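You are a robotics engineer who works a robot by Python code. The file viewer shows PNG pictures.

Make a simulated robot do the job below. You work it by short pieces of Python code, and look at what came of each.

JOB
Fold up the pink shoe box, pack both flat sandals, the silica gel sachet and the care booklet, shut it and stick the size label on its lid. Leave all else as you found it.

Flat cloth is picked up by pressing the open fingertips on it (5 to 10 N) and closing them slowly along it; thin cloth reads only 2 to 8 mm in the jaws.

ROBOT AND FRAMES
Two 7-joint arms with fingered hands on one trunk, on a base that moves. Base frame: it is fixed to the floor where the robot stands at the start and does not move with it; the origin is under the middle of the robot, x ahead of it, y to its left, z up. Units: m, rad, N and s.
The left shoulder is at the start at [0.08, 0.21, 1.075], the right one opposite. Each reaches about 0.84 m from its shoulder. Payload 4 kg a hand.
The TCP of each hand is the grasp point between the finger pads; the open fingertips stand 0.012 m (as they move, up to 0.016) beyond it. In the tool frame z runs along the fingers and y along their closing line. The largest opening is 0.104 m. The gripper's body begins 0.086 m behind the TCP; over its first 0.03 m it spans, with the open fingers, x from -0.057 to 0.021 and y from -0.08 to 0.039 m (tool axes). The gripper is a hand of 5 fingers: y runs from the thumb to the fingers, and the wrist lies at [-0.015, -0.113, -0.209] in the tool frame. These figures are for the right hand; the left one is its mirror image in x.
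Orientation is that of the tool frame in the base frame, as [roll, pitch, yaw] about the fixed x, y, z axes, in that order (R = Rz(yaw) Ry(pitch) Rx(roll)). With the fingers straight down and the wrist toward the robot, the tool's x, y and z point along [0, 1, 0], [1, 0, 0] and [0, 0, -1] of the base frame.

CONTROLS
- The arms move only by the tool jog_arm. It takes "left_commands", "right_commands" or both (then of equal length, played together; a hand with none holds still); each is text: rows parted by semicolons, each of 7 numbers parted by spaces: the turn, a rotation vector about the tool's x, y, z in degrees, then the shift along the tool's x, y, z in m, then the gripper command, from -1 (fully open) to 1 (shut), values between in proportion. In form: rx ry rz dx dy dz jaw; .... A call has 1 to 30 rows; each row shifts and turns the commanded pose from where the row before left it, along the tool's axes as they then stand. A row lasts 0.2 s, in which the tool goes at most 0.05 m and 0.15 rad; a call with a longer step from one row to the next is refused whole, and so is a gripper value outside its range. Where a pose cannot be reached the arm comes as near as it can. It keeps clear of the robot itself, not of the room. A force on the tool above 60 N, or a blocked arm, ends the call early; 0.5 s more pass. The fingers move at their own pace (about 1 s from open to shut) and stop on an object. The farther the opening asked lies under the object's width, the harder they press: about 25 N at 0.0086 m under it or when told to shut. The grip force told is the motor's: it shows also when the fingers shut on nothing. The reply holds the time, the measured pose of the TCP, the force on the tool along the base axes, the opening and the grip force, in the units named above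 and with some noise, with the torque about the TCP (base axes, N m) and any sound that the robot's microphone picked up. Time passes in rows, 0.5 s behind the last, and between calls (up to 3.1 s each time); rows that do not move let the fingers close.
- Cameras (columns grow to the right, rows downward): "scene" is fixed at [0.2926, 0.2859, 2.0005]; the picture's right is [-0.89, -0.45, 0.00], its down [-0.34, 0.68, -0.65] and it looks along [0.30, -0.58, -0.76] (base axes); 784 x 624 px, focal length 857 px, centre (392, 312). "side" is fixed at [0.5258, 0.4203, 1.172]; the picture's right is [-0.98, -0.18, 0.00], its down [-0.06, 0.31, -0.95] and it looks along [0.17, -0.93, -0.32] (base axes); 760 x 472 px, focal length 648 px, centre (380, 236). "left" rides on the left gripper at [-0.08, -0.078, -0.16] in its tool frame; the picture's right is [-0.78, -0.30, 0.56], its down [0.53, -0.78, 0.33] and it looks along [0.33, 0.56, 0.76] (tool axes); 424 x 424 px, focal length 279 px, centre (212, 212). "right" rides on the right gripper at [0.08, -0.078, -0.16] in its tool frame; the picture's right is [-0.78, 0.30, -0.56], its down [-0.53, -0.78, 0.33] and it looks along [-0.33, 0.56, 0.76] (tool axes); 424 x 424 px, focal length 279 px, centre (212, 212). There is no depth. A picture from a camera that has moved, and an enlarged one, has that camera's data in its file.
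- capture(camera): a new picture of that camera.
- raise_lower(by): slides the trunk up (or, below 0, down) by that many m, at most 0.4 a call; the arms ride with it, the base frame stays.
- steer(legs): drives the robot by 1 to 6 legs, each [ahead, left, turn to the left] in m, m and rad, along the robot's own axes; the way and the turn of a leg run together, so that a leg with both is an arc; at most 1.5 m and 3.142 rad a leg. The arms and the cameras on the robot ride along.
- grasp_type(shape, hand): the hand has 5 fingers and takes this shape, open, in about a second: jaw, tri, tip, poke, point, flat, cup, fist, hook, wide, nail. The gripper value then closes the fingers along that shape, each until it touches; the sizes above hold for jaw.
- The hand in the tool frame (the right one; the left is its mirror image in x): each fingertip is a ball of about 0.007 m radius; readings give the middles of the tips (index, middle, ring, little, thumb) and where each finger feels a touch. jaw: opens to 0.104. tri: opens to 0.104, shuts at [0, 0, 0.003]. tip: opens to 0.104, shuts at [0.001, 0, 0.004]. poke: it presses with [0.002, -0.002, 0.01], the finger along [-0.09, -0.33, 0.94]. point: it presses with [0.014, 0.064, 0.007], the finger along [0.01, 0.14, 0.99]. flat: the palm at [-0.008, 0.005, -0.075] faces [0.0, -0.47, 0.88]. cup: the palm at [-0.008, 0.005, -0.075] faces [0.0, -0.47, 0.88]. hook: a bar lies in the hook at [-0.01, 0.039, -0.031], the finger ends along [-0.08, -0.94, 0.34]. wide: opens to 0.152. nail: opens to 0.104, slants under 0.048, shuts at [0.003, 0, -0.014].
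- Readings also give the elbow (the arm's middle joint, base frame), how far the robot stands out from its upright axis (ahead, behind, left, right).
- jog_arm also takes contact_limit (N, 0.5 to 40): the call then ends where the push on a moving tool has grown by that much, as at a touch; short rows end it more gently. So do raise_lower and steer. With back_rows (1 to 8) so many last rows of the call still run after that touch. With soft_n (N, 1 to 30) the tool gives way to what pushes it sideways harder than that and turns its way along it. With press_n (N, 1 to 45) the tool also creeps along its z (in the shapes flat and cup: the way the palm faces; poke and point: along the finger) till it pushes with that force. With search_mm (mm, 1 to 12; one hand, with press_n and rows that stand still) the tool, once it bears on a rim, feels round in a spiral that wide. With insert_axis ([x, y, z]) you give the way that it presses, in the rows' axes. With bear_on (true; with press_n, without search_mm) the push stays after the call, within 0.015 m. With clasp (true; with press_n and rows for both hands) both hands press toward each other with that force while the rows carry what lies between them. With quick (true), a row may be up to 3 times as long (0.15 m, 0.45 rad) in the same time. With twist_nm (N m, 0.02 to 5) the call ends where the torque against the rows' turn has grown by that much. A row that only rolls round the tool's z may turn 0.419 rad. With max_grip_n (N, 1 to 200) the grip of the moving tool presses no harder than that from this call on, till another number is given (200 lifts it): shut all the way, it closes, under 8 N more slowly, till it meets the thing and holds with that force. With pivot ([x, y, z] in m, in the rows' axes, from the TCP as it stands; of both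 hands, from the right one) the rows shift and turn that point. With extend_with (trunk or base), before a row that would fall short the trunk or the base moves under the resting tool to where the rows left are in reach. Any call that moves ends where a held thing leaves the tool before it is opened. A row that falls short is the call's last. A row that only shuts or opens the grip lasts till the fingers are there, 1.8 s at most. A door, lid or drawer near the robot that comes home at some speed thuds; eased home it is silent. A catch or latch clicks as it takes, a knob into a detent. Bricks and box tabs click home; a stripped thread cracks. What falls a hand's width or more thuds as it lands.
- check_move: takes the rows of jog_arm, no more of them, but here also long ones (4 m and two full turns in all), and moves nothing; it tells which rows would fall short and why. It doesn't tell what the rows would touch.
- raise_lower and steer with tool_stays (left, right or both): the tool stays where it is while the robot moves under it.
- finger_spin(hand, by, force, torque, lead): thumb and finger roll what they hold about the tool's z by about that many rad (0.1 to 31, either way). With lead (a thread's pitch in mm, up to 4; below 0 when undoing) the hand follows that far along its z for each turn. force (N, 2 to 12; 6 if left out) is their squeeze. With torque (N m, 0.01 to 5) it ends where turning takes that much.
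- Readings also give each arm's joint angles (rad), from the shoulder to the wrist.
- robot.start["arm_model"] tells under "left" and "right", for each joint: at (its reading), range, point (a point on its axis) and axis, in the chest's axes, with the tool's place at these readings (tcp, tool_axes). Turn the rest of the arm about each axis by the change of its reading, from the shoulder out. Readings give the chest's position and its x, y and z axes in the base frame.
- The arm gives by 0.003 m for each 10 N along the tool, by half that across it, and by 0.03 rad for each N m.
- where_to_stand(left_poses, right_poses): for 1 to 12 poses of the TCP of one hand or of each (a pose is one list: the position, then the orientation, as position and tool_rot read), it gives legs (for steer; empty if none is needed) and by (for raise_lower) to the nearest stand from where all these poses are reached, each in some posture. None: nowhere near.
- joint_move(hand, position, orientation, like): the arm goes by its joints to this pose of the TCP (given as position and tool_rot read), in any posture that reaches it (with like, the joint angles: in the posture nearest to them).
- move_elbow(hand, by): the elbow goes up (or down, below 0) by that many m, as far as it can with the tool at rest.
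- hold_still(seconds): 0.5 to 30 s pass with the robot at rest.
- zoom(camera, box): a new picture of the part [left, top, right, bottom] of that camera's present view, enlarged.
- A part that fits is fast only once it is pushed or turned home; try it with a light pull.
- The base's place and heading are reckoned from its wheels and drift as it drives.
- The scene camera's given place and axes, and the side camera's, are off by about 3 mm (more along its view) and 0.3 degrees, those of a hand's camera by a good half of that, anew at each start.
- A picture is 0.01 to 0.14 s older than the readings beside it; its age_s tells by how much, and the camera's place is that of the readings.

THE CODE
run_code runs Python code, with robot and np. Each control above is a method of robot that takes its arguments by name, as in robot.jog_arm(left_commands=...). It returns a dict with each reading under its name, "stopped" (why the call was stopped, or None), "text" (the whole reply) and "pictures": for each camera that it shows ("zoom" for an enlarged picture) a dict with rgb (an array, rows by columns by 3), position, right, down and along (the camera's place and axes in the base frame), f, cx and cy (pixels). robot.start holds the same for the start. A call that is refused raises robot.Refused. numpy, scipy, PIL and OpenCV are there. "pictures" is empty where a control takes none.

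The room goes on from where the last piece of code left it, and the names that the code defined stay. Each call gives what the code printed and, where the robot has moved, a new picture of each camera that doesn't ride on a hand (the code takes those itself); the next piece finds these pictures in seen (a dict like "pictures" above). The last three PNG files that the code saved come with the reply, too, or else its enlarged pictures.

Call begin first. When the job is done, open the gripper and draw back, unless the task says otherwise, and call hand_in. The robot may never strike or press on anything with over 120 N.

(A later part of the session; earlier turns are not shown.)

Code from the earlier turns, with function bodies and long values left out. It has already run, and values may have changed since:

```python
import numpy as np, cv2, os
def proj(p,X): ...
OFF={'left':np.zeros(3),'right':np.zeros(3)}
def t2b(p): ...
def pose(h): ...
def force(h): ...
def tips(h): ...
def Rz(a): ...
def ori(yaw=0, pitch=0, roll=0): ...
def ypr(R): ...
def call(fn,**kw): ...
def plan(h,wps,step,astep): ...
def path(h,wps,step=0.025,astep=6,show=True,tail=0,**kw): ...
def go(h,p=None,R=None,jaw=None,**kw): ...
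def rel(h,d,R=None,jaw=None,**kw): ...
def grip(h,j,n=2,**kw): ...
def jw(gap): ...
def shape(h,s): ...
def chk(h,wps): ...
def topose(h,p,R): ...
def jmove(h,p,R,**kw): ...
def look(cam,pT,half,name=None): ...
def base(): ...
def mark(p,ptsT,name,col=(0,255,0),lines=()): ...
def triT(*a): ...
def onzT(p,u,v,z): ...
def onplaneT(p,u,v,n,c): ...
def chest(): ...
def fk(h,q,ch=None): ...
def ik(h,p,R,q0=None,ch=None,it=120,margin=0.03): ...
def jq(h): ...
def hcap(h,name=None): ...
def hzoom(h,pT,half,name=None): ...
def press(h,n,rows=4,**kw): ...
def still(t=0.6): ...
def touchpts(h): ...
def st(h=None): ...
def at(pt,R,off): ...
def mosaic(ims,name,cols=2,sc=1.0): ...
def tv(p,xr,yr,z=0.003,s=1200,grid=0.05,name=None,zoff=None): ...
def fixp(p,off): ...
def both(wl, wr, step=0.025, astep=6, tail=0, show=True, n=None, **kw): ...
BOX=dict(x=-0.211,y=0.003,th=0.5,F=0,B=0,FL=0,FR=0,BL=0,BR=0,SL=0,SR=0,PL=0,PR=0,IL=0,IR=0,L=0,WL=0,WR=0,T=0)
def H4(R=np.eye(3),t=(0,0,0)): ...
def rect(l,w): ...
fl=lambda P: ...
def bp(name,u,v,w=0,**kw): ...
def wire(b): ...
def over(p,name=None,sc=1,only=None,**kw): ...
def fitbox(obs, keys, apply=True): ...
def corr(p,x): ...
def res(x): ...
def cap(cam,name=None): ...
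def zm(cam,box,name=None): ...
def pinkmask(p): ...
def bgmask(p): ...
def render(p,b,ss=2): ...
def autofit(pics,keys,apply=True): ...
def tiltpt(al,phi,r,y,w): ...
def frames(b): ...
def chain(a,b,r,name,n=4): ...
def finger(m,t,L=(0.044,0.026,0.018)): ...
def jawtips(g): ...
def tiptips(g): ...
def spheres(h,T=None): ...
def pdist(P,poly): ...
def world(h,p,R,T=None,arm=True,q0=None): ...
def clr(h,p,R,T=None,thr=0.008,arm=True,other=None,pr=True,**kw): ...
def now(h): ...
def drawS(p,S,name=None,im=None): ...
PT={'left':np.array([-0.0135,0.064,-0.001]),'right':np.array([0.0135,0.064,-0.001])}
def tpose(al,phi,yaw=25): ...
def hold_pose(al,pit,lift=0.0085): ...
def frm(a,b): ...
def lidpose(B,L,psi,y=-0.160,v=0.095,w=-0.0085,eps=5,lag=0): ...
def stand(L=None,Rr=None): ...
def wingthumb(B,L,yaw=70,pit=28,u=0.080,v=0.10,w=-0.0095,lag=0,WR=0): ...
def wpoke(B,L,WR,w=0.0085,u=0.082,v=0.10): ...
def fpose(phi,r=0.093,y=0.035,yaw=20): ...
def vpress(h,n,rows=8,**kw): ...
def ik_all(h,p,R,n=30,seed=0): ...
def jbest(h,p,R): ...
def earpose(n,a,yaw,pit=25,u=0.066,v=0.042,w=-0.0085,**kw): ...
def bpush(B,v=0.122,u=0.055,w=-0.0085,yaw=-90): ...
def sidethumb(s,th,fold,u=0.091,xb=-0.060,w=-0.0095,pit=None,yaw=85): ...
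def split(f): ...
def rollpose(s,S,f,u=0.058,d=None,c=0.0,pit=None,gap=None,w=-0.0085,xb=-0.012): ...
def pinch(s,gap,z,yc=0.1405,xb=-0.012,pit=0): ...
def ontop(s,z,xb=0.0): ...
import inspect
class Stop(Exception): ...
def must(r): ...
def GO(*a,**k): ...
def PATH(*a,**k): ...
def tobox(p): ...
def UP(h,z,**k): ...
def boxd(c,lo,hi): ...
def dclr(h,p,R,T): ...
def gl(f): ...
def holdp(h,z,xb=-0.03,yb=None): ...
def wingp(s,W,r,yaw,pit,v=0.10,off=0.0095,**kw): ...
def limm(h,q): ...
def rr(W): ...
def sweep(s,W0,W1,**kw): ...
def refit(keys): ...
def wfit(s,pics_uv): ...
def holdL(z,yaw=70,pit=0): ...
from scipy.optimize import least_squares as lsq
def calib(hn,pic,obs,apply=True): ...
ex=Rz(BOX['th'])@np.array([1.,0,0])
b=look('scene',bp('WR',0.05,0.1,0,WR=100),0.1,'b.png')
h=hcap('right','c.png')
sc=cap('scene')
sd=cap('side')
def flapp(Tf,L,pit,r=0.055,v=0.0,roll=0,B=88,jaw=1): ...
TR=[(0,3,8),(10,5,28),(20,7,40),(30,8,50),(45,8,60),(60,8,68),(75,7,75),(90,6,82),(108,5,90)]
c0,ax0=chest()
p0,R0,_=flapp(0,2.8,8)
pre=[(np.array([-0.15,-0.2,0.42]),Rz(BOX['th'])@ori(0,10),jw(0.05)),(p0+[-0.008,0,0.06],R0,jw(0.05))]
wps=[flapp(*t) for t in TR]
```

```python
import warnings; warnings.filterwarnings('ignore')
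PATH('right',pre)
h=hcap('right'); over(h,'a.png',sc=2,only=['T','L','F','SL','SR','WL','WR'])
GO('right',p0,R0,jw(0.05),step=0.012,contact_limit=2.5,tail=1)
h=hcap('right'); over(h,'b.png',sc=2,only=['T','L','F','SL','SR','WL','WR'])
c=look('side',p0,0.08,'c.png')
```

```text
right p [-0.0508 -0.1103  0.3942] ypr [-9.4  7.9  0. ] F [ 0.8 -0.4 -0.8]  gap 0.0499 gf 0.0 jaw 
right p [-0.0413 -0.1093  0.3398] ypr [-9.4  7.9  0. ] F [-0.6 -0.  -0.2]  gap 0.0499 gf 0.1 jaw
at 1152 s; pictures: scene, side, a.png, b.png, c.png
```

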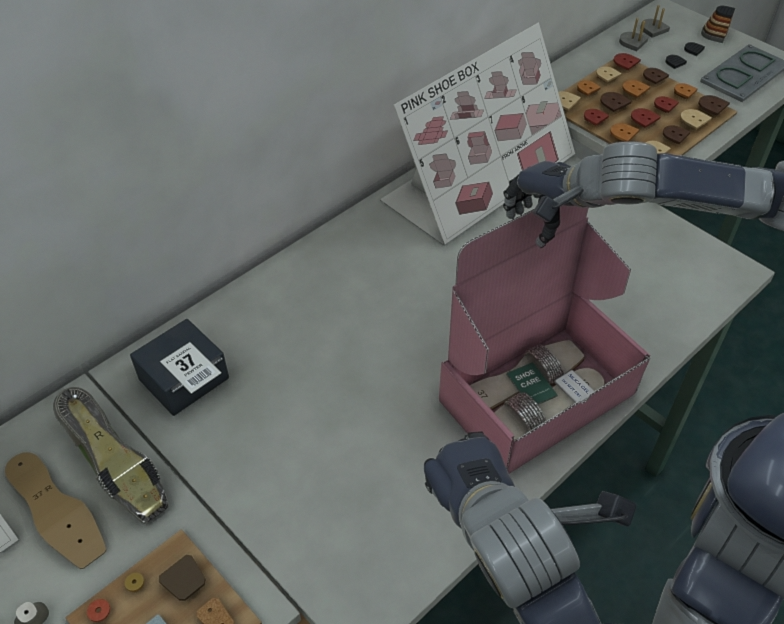

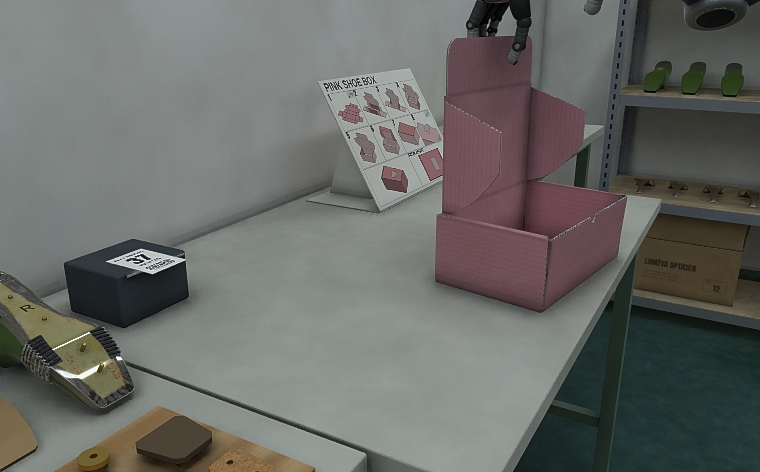

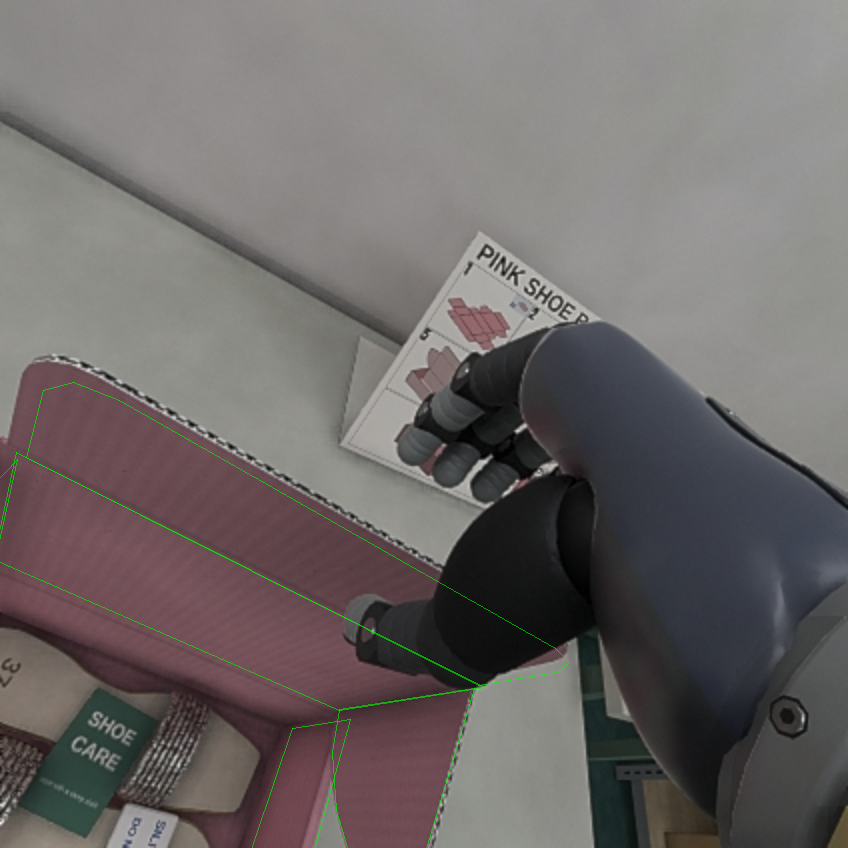

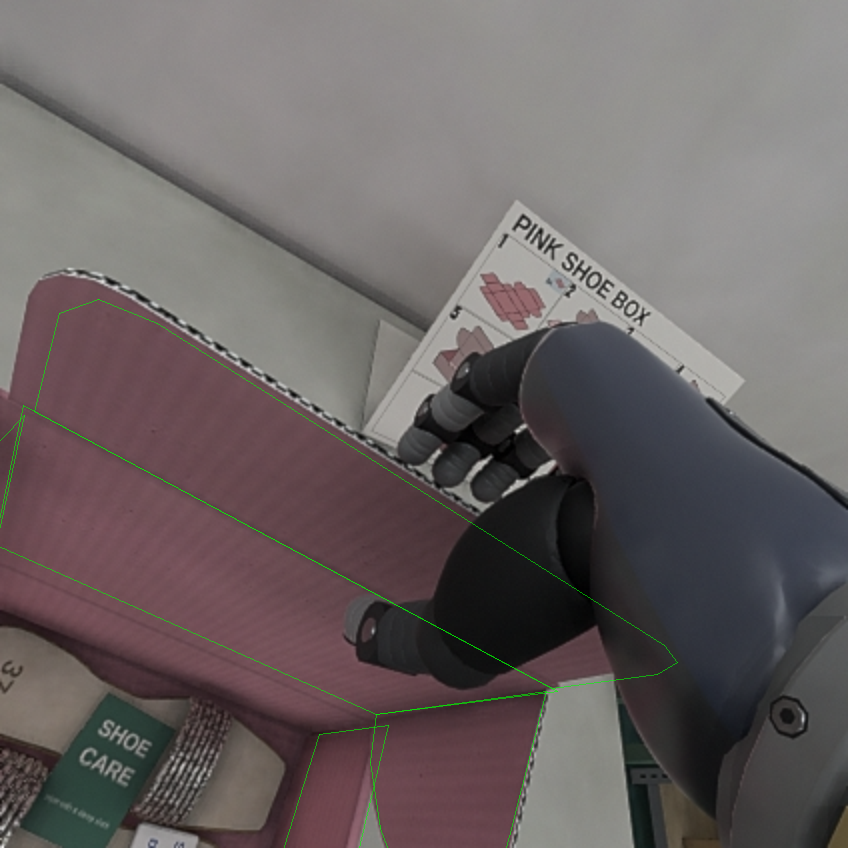

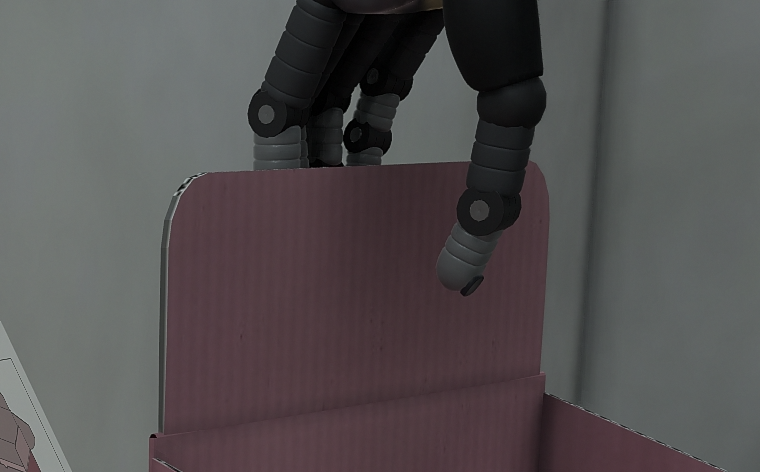

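```python
a=look('scene',p0+[0,0,-0.02],0.13,'a.png')
print(tips('right')[4])
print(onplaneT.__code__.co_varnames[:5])
```

```text
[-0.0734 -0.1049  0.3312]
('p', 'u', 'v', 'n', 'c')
at 1152 s; pictures: a.png
```

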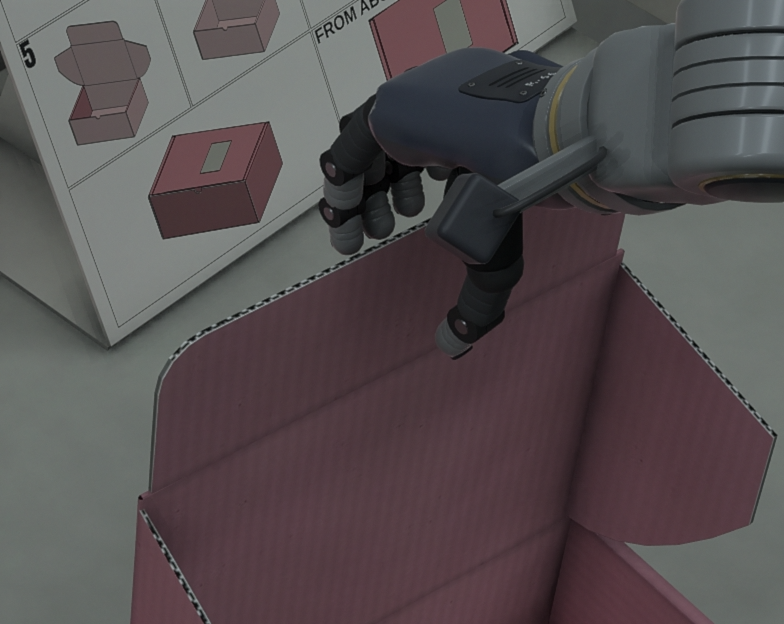

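```python
print('thumb',triT((a,452,340),(c,457,269)),tips('right')[4])
X,e=triT((a,141,496),(c,153,436)); print('creaseL',tobox(X),e,tobox(bp('L',0.172,0.132,0)))
X,e=triT((a,622,251),(c,544,375)); print('creaseR',tobox(X),e,tobox(bp('L',0.172,-0.132,0)))
X,e=triT((a,203,332),(c,207,173)); print('top',tobox(X),e,tobox(bp('T',0.08,0.105,0)))
```

```text
thumb (array([-0.0735, -0.1083,  0.3265]), [0.0, 0.0]) [-0.0734 -0.1049  0.3312]
creaseL [0.0913 0.1316 0.2806] [0.0003, 0.0003] [0.0898 0.132  0.2794]
creaseR [ 0.0889 -0.1334  0.2803] [0.0007, 0.0007] [ 0.0898 -0.132   0.2794]
top [0.0924 0.105  0.3592] [0.0008, 0.0008] [0.0887 0.105  0.3594]
at 1152 s; pictures: none, as the robot has not moved
```

```python
OFF['right']=OFF['right']+np.array([0,0.003,0.004])
p0,R0,_=flapp(0,3.3,6)
GO('right',p0+0.001*ex,R0,jw(0.02),step=0.003,tail=1)
r=grip('right',1,2,max_grip_n=200)
TR=[(0,3.3,6),(5,4,20),(12,5,30),(20,6.5,40),(30,8,50),(45,8,60)]
r=path('right',[flapp(*t) for t in TR[1:4]],step=0.004,astep=3,tail=2)
c=look('side',p0+[-0.03,0,-0.06],0.14,'b.png')
if not r['stopped']:
    r=path('right',[flapp(*t) for t in TR[4:]],step=0.004,astep=3,tail=2)
c=look('side',p0+[-0.03,0,-0.06],0.14,'c.png')
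```

```text
right p [-0.0428 -0.1102  0.3364] ypr [-9.1  6.3  0.1] F [-0.  -0.2 -0.4]  gap 0.0249 gf 4.4 jaw 
right p [-0.0429 -0.1098  0.3362] ypr [-8.9  6.2 -0.1] F [-0.1 -0.4  0.2] m gap 0.0 gf 24.8 jaw {'I': array([-0.0418, -0.1032,  0.3335]), 'M': array([-0.0445, -0.1208,  0.3333]), 'R': array([-0.0477, -0.1368,  0.3364]), 'L': array([-0.0496, -0.1522,  0.3494]), 'T': array([-0.0454, -0.1085,  0.3329])}
right p [-0.0743 -0.1038  0.331 ] ypr [-9.4 39.4 -0.2] F [-0.8 -0.6  0.2] m gap 0.0 gf 24.9 jaw {'I': array([-0.0699, -0.0965,  0.3306]), 'M': array([-0.0741, -0.1138,  0.3297]), 'R': array([-0.0807, -0.1289,  0.3324]), 'L': array([-0.0885, -0.1445,  0.3434]), 'T': array([-0.0737, -0.1036,  0.3258])}
right p [-0.1027 -0.0989  0.3193] ypr [-9.1 60.6 -0.5] F [-1.8  2.2  5.7] m gap 0.0 gf 25.1 jaw {'I': array([-0.0977, -0.092 ,  0.3198]), 'M': array([-0.1022, -0.109 ,  0.3187]), 'R': array([-0.1089, -0.1253,  0.3206]), 'L': array([-0.1215, -0.1392,  0.3281]), 'T': array([-0.1001, -0.0997,  0.3151])}
at 1161 s; pictures: scene, side, b.png, c.png
```

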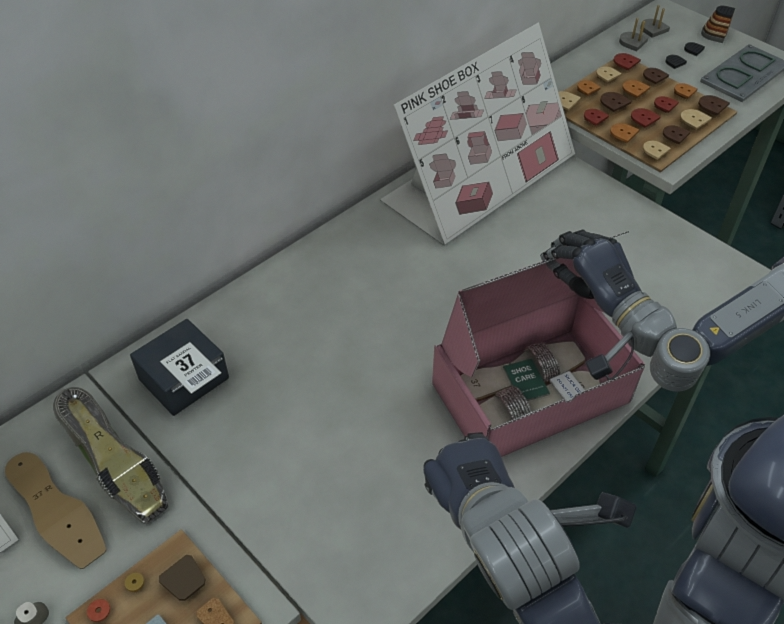

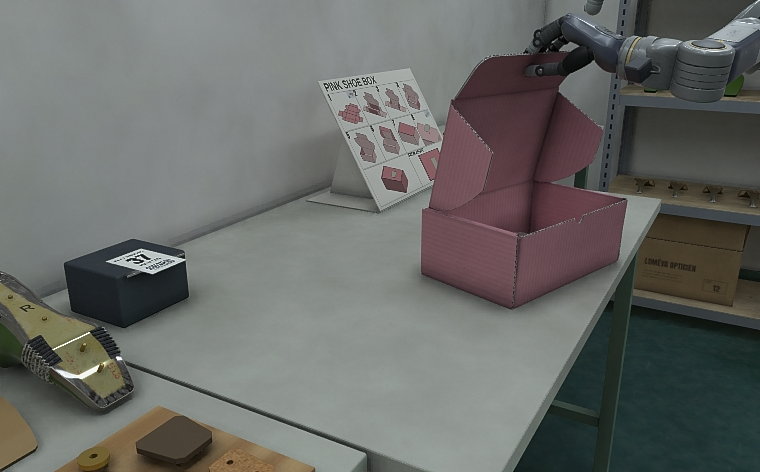

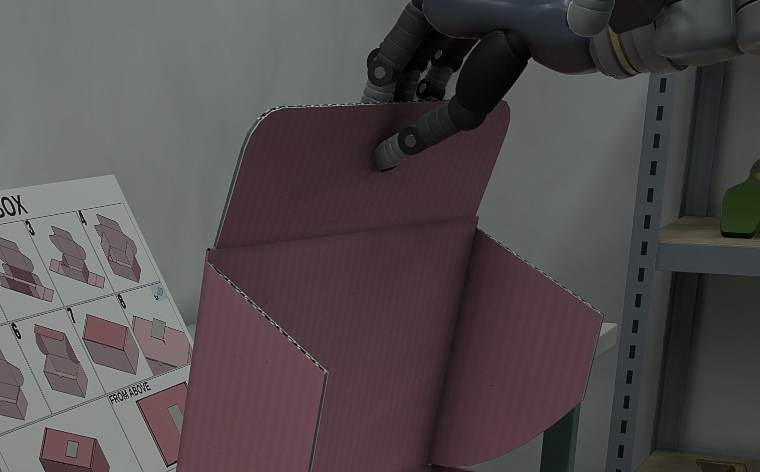

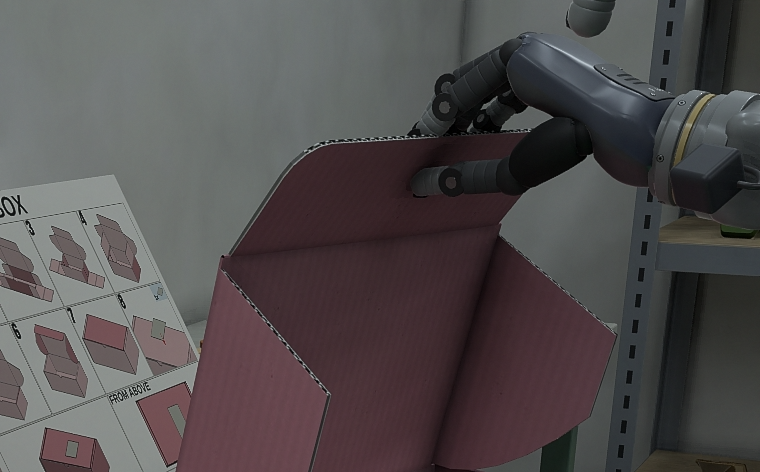

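```python
sc=cap('scene'); sd=cap('side')
BOX.update(th=-17,x=-0.118,L=14,T=26,B=88)
autofit([sc,sd],['x','y','th','L','T']); autofit([sc,sd],['x','y','th','B','L','T'])
over(sc,'a.png'); over(sd,'b.png')
tt=touchpts('right')
def inpanel(n,P):
    o=bp(n,0,0,0); A=np.array([bp(n,1,0,0)-o,bp(n,0,1,0)-o,bp(n,0,0,1)-o]); return A@(np.array(P)-o)
T_=tips('right'); print(inpanel('T',T_[4]),inpanel('T',T_[0]),inpanel('T',T_[1]))
```

```text
{'x': -0.118, 'y': -0.095, 'th': -18.0, 'L': 16.0, 'T': 25.0} 6485
{'x': -0.1185, 'y': -0.096, 'th': -18.75, 'B': 88.5, 'L': 15.5, 'T': 24.75} 6337
[0.0512 0.0028 0.0036] [ 0.0559  0.0106 -0.0073] [ 0.0529 -0.0081 -0.0097]
at 1161 s; pictures: a.png, b.png
```

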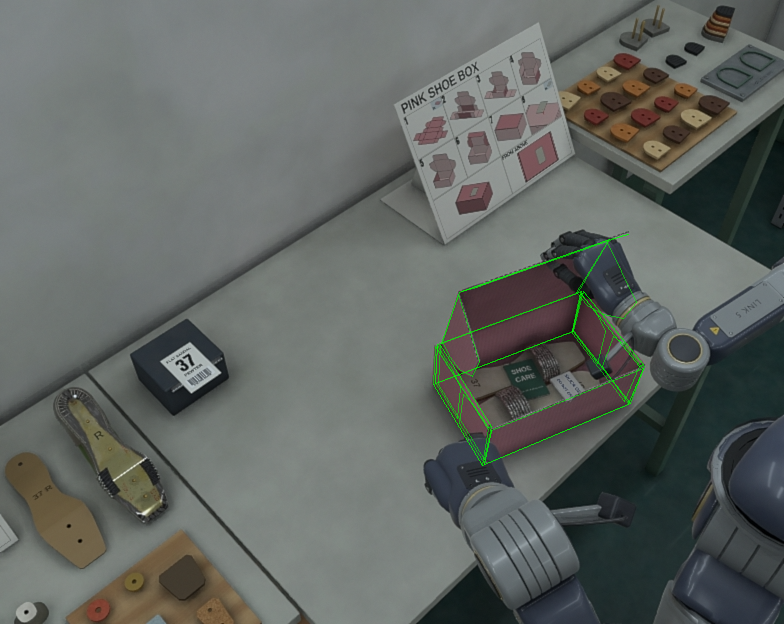

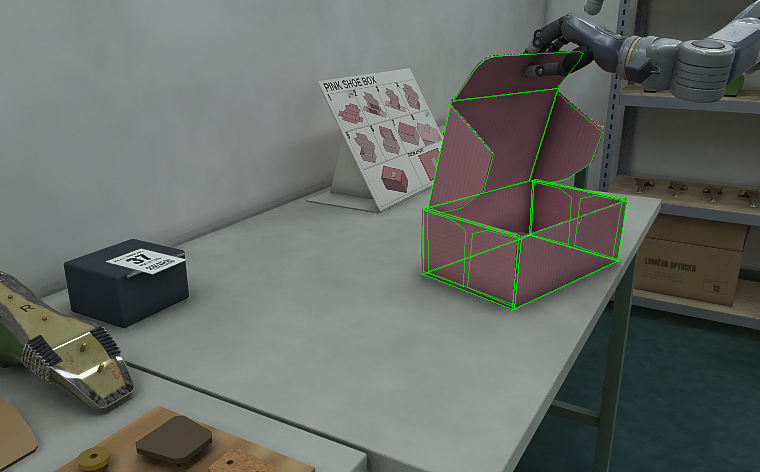

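```python
def flapq(Tf,L,pit,yaw,r=0.053):
    R=ori(yaw,pit)
    return (at(bp('T',r,0.002,0,L=L,T=Tf),R,np.array([-0.005,0,0.003])),R,1)
pn,Rn=pose('right'); dd=pn-flapq(BOX['T'],BOX['L'],60.6,-9.1)[0]; print(dd)
def fq(*t): 
    p,R,j=flapq(*t); return (p+dd,R,j)
r=path('right',[fq(32,15,60,-10),fq(40,14,60,-11),fq(48,13,62,-12),fq(55,12,66,-12),fq(62,11,71,-12),fq(70,10,76,-12)],step=0.004,astep=3,tail=2)
sc=cap('scene'); sd=cap('side')
BOX.update(th=-15,L=11,T=66)
autofit([sc,sd],['x','y','th','L','T']); autofit([sc,sd],['x','y','th','L','T'])
over(sc,'a.png'); over(sd,'b.png')
```

```text
[ 0.0013 -0.0048  0.0021]
right p [-0.1068 -0.0963  0.2895] ypr [-11.7  76.6  -0. ] F [-1.3  2.1  7. ] m gap 0.0 gf 25.1 jaw {'I': array([-0.1012, -0.0907,  0.2887]), 'M': array([-0.1053, -0.1081,  0.289 ]), 'R': array([-0.1123, -0.122 ,  0.2907]), 'L': array([-0.1267, -0.1348,  0.2924]), 'T': array([-0.1055, -0.0962,  0.2872])}
{'x': -0.117, 'y': -0.0978, 'th': -19.0, 'L': 10.5, 'T': 69.0} 6143
{'x': -0.117, 'y': -0.0978, 'th': -19.0, 'L': 10.5, 'T': 69.0} 6159
at 1164 s; pictures: scene, side, a.png, b.png
```

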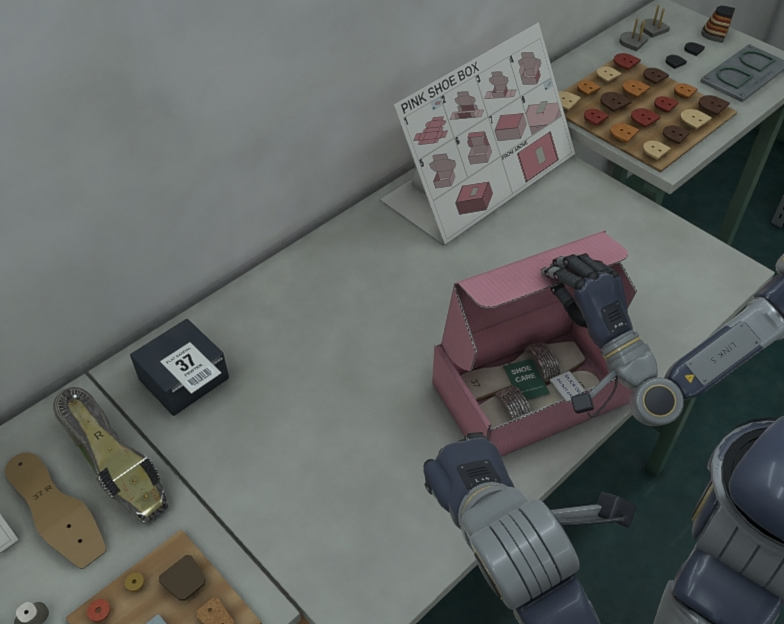

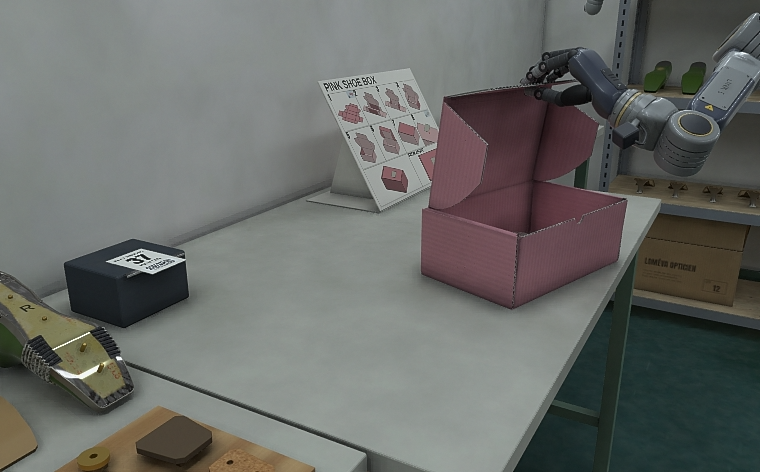

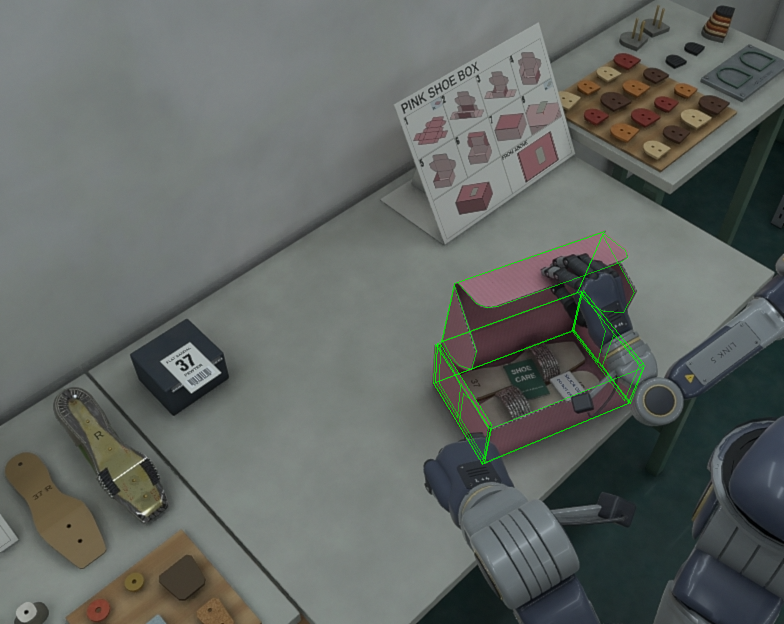

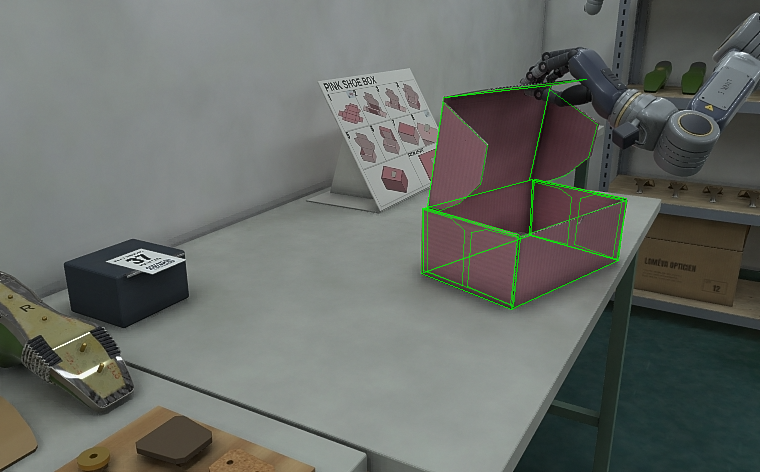

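```python
pn,Rn=pose('right'); dd=pn-flapq(BOX['T'],BOX['L'],76.6,-11.7)[0]; print(dd)
wps=[fq(78,10,80,-13),fq(88,9,84,-14),fq(98,8,87,-15),fq(107,8,89,-15)]
print(chk('right',wps)['text'][:40])
r=path('right',wps,step=0.004,astep=3,tail=3)
sc=cap('scene'); sd=cap('side')
BOX.update(L=8,T=105)
autofit([sc,sd],['x','y','th','L','T'])
over(sc,'a.png'); over(sd,'b.png')
c=look('side',bp('T',0.03,0.1,0),0.08,'c.png')
```

```text
[-0.0005 -0.0018  0.0004]
every row is in reach
right fingertips at the last pose, as now bent (base frame): [[0.497, -0.61, 1.044], [0.487, -0.624, 1.045], [0.475, -0.635, 1.044], [0.456, -0.641, 1.043], [0.492, -0.614, 1.033]]
every row is in reach
right fingertips a
right p [-0.0976 -0.1013  0.2643] ypr [-85.3  89.5  70.4] F [-1.7  1.3 13.5] m gap 0.0 gf 25.1 jaw {'I': array([-0.0905, -0.0962,  0.2659]), 'M': array([-0.0938, -0.114 ,  0.2673]), 'R': array([-0.1023, -0.1278,  0.2663]), 'L': array([-0.1192, -0.139 ,  0.2619]), 'T': array([-0.0963, -0.1013,  0.2627])}
{'x': -0.1163, 'y': -0.097, 'th': -18.6875, 'L': 7.5, 'T': 93.75} 6164
at 1167 s; pictures: scene, side, a.png, b.png, c.png
```

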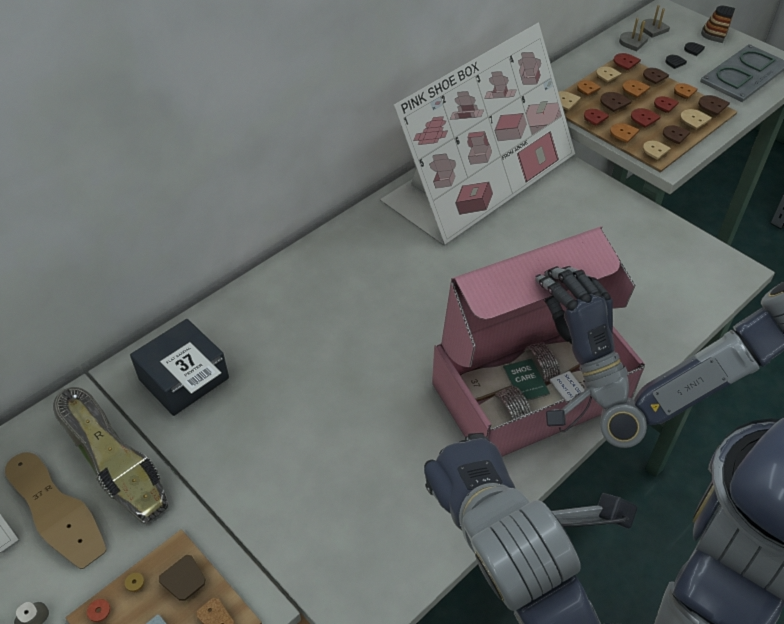

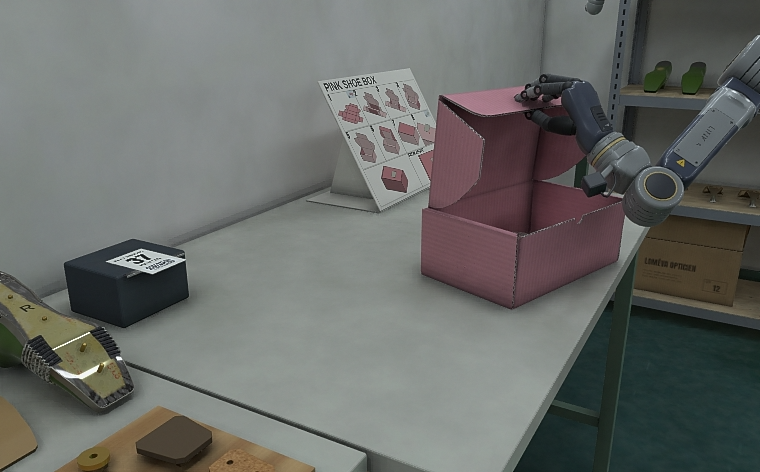

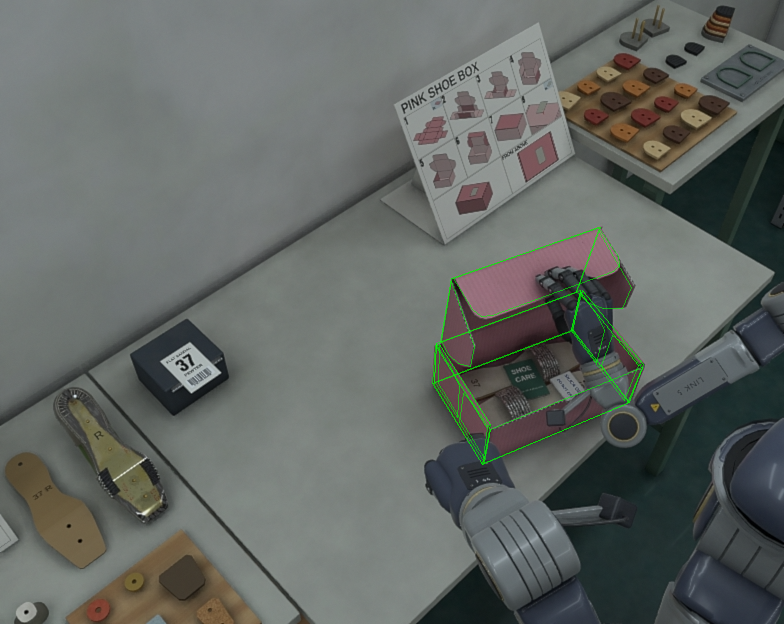

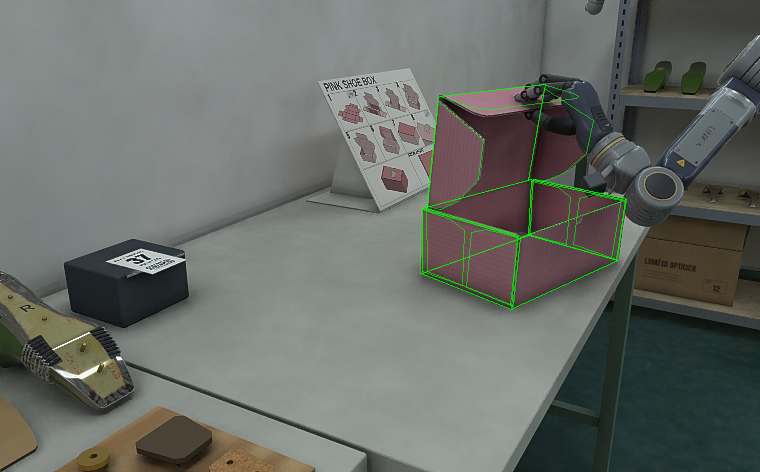

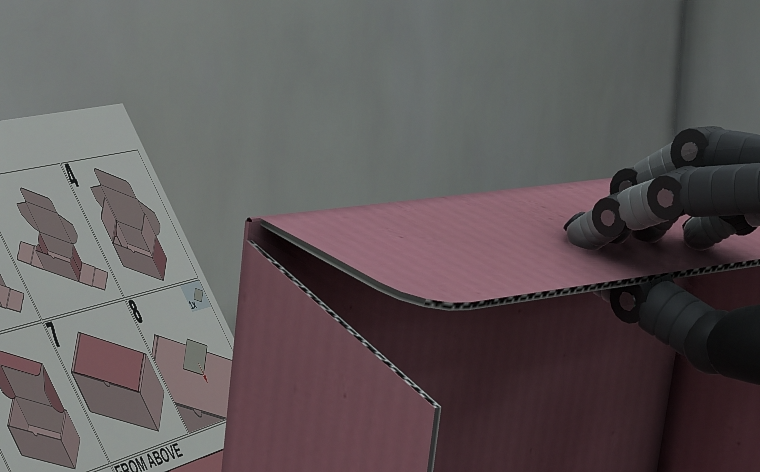

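```python
def tfit(obs):
    def f(x):
        return np.concatenate([np.array(proj(pic,t2b(bp('T',u,v,0,T=x[0],L=x[1]))))-np.array(uv) for pic,(u,v),uv in obs])
    r=lsq(f,[BOX['T'],BOX['L']]); return r.x,np.round(r.fun,1)
print(tfit([(c,(0.08,0.108),(440,305)),(c,(0,0.132),(249,220))]))
a=look('scene',bp('T',0.04,-0.12,0),0.07,'a.png')
b=look('scene',bp('T',0.04,0.12,0),0.07,'b.png')
h=hcap('right','c.png')
r=call('hold_still',seconds=0.6); print(r['right_mean force'],r['right_moment'],r['right_touch'])
```

```text
(array([102.5499,   6.1119]), array([ 11.6,   3.6, -14.2,   1.1]))
[-1.38, 1.63, 13.78] [-0.51, -0.3, -0.06] [[0.0069, 0.0021, 0.0049], [-0.0109, 0.0024, 0.007], [-0.027, 0.0021, 0.0017], [-0.0428, -0.0022, -0.0113], [0.0001, -0.0018, 0.0016]]
at 1168 s; pictures: scene, side, a.png, b.png, c.png
```

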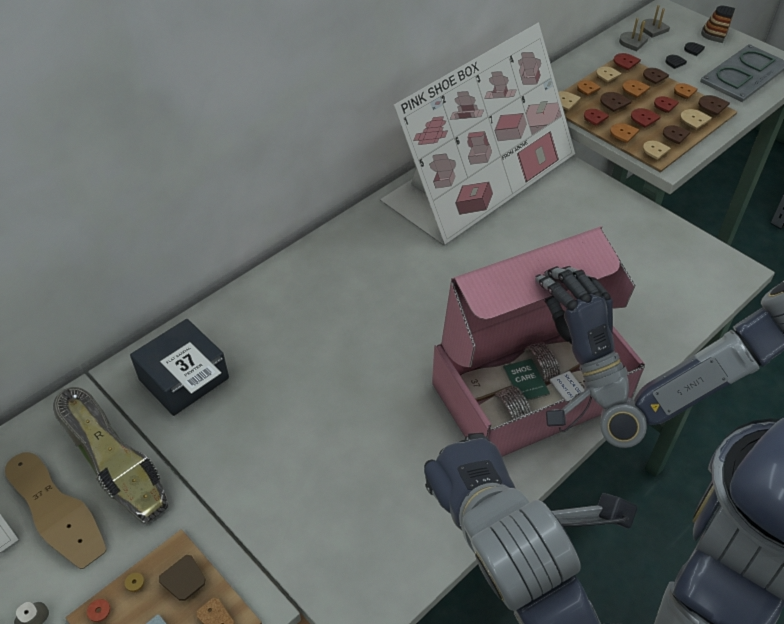

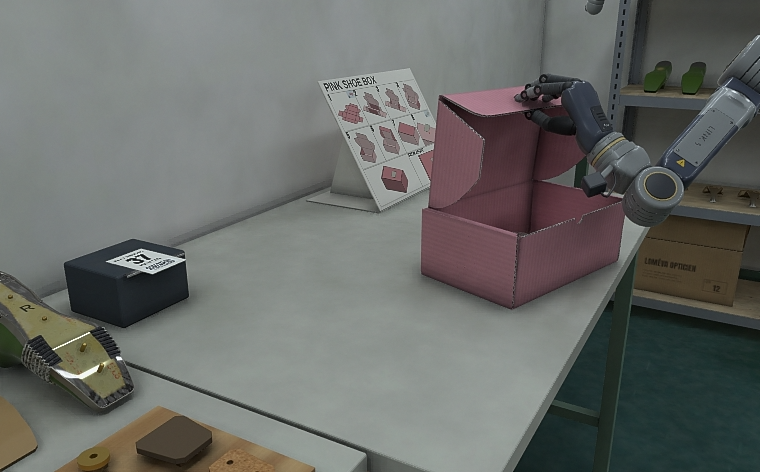

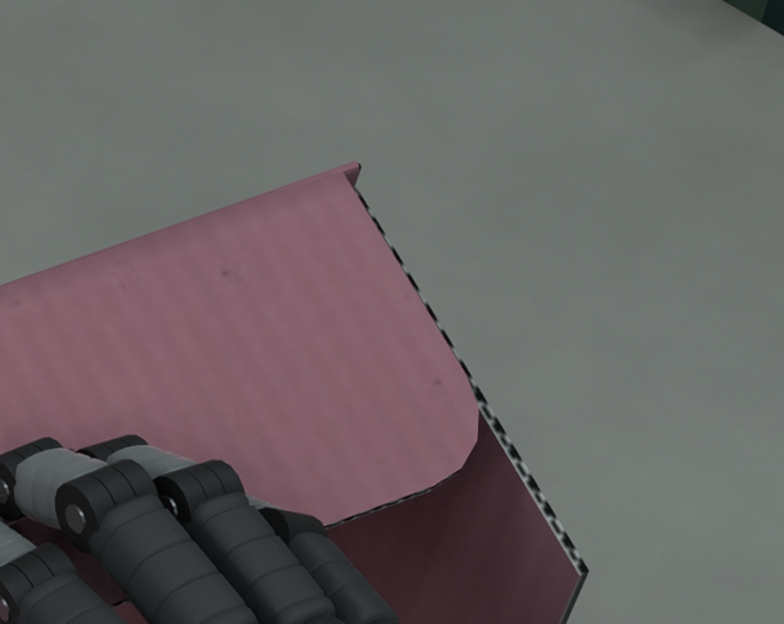

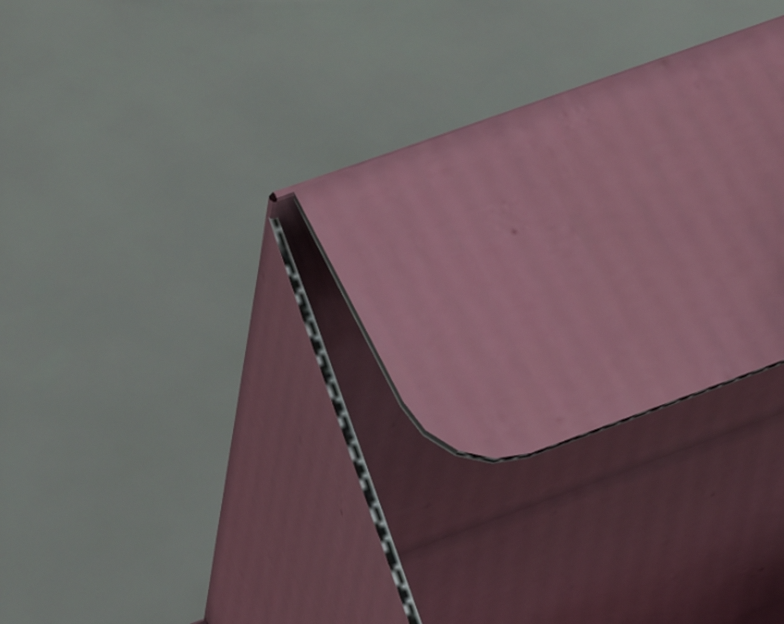

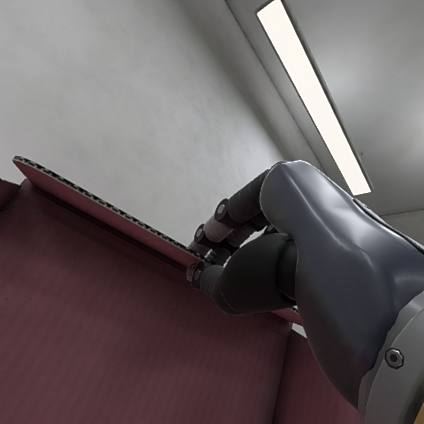

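```python
BOX.update(T=102,L=7,B=89)
pn,Rn=pose('right'); dd=pn-flapq(102,7,89.5,-15)[0]; print(dd)
TR2=[(97,12,89),(92,18,89),(86,25,89),(80,32,89),(74,38,89),(70,43,89)]
wps=[fq(Tf,L,pit,-16) for Tf,L,pit in TR2]
print(chk('right',wps)['text'][:200])
sv_=dict(BOX)
for (Tf,L,pit),w in zip(TR2[::2]+TR2[-1:],wps[::2]+wps[-1:]):
    BOX.update(T=Tf,L=L); clr('right',w[0],w[1],jawtips(0.003),thr=0.03)
BOX.update(sv_)
def lidA(L,u=0.09,v=0.08,yaw=75,pit=5,roll=0,off=0.0095,h='left'):
    sg=1 if h=='left' else -1
    R=Rz(BOX['th'])@ori(-sg*yaw,pit,roll)
    return (at(bp('L',u,v,-off,L=L),R,PT[h]),R,-1)
for yaw,pit,roll in [(75,5,0),(75,5,-20),(75,20,-20),(65,10,-25)]:
    for L in (43,62,91):
        p,R,_=lidA(L,yaw=yaw,pit=pit,roll=roll); BOX.update(L=L,T=90)
        q,e=ik('left',p,R); print(L,round(e,3),round(limm('left',q),2),end=' '); clr('left',p,R,'point',thr=0.02)
BOX.update(sv_)
```

```text
[-0.0011 -0.0048  0.002 ]
every row is in reach
right fingertips at the last pose, as now bent (base frame): [[0.422, -0.55, 1.0], [0.412, -0.564, 1.001], [0.398, -0.575, 1.001], [0.379, -0.58, 0.998], [0.416, -0.554, 0.988]]
every row is in reach
right fingertips at the last pose, as now bent (base frame): [[0.422, -0.55, 1.0], [0.412, -0.564, 1.001], [0.398, -0.575, 1.001], [0.379, -0.58, 0.998], [0.416, -0.554, 0.988]]
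r [-0.112 -0.097  0.262] [-16.  89.  -0.] T2/T:-3 T3/T:-2 M3/T:1 I3/T:1 R3/T:3 L3/T:8 T1/T:13 M2/T:15 I2/T:16 R2/T:19
r [-0.146 -0.085  0.249] [-16.  89.  -0.] T2/T:-4 T3/T:-3 M3/T:1 I3/T:1 R3/T:3 L3/T:9 T1/T:12 M2/T:15 I2/T:16 R2/T:19
r [-0.178 -0.074  0.228] [-16.  89.  -0.] T2/T:-4 T3/T:-3 M3/T:1 I3/T:1 R3/T:3 L3/T:9 T1/T:12 M2/T:15 I2/T:16 R2/T:19
r [-0.188 -0.071  0.218] [-16.  89.  -0.] T2/T:-4 T3/T:-3 M3/T:1 I3/T:1 R3/T:3 L3/T:9 T1/T:12 M2/T:15 I2/T:17 R2/T:19
43 0.0 0.44 l [-0.038  0.03   0.174] [-93.7   5.    0. ] I3/L:1 T3/L:5 T2/L:11 T2/WL:11 I2/L:12 T3/WL:12
62 0.0 0.56 l [-0.058  0.036  0.153] [-93.7   5.    0. ] I3/L:1 T3/L:14 I2/L:15
91 0.0 0.54 l [-0.073  0.041  0.11 ] [-93.7   5.    0. ] I3/L:1 I2/L:17
43 0.035 0.03 l [-0.039  0.029  0.17 ] [-93.7   5.  -20. ] I3/L:1 T3/L:13 I2/L:15 T3/WL:19 T2/L:20 T2/WL:20 IK!0.035
62 0.026 0.03 l [-0.059  0.036  0.148] [-93.7   5.  -20. ] I3/L:1 I2/L:17 T3/L:19 IK!0.026
91 0.028 0.03 l [-0.074  0.041  0.106] [-93.7   5.  -20. ] I3/L:1 R1/PL:11 R1/SL:11 R1/IL:11 R2/PL:12 R2/SL:12 R2/IL:12 L1/PL:12 L1/SL:12 L2/PL:13 IK!0.028
43 0.049 0.03 l [-0.039  0.024  0.154] [-93.7  20.  -20. ] I3/L:1 T3/L:5 T3/WL:8 T2/L:10 T2/WL:10 I2/L:13 M2/L:19 M2/WL:19 M1/L:19 M1/WL:20 IK!0.049
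62 0.042 0.03 l [-0.059  0.031  0.132] [-93.7  20.  -20. ] I3/L:1 T3/L:10 T3/WL:13 I2/L:15 T2/L:15 T2/WL:15 M2/L:16 M1/L:16 M1/WL:16 M2/WL:16 IK!0.042
91 0.046 0.03 l [-0.074  0.036  0.09 ] [-93.7  20.  -20. ] R1/PL:-3 R1/SL:-3 R2/PL:-2 R2/SL:-2 R1/IL:-1 L1/PL:-1 L1/SL:-1 R2/IL:0 L2/PL:0 L2/SL:0 IK!0.046
43 0.027 0.03 l [-0.051  0.03   0.163] [-83.7  10.  -25. ] I3/L:1 T3/L:7 T2/L:11 T2/WL:11 T3/WL:11 I2/L:14 M2/L:18 M1/L:18 M1/WL:18 M2/WL:18 IK!0.027
62 0.019 0.03 l [-0.07   0.036  0.142] [-83.7  10.  -25. ] I3/L:1 T3/L:14 I2/L:15 M1/L:17 M1/WL:17 M2/L:18 R1/L:18 M2/WL:18 R1/WL:18 T3/WL:19 IK!0.019
91 0.022 0.03 l [-0.085  0.041  0.099] [-83.7  10.  -25. ] I3/L:1 R1/PL:2 R1/SL:2 R2/PL:3 R2/SL:3 R1/IL:5 L1/PL:6 L1/SL:6 R2/IL:6 L2/PL:7 IK!0.022
at 1168 s; pictures: scene, side
```

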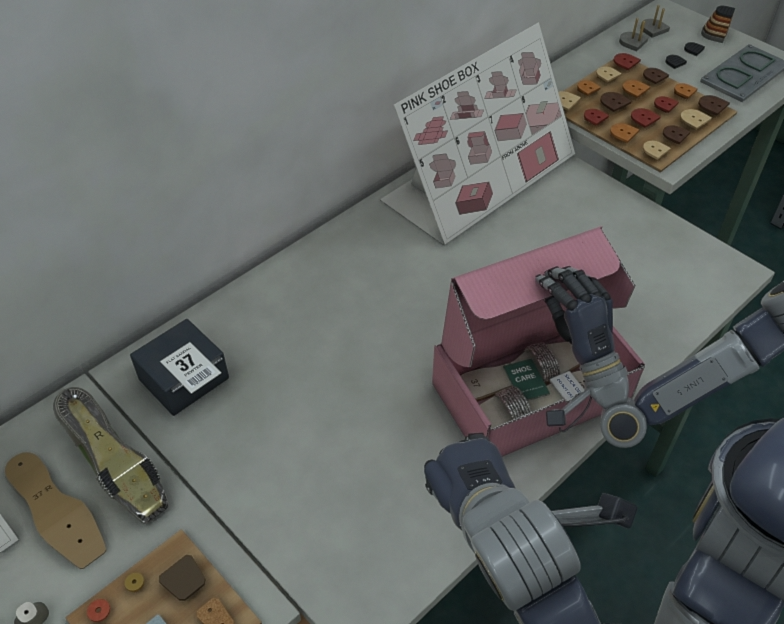

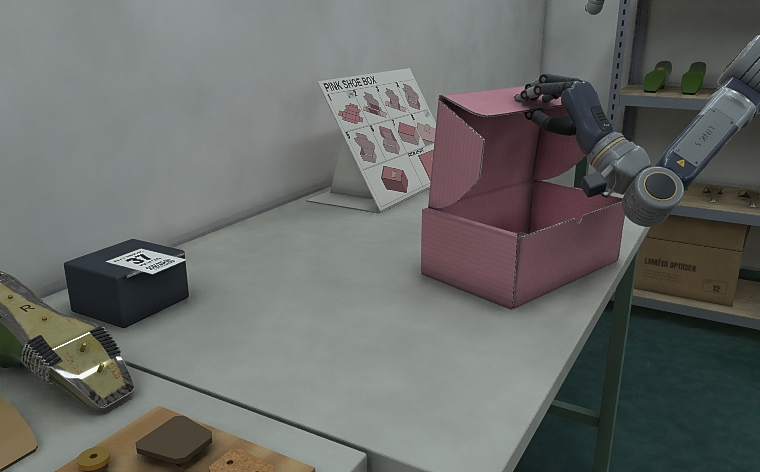

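```python
r=PATH('right',wps[:3],step=0.005,astep=3,tail=2)
a=look('scene',bp('base',0.02,0.0,0.15),0.16,'a.png')
F_=force('right'); print(F_)
if np.hypot(F_[0],F_[1])<4:
    r=PATH('right',wps[3:],step=0.005,astep=3,tail=2)
sc=cap('scene'); sd=cap('side')
BOX.update(L=42,T=70)
autofit([sc,sd],['x','y','th','L'])
over(sc,'b.png'); over(sd,'c.png')
```

```text
right p [-0.1414 -0.0877  0.2504] ypr [-49.3  89.4  33.1] F [ 6.  -2.9 18.2] m gap 0.0 gf 25.6 jaw {'I': array([-0.1331, -0.0786,  0.2539]), 'M': array([-0.1368, -0.103 ,  0.2553]), 'R': array([-0.1479, -0.1144,  0.2531]), 'L': array([-0.1634, -0.1248,  0.248 ]), 'T': array([-0.1607, -0.0801,  0.2418])}
[ 4.8872 -2.7285 18.6   ]
{'x': -0.1163, 'y': -0.097, 'th': -18.6875, 'L': 21.75} 6101
at 1171 s; pictures: scene, side, a.png, b.png, c.png
```

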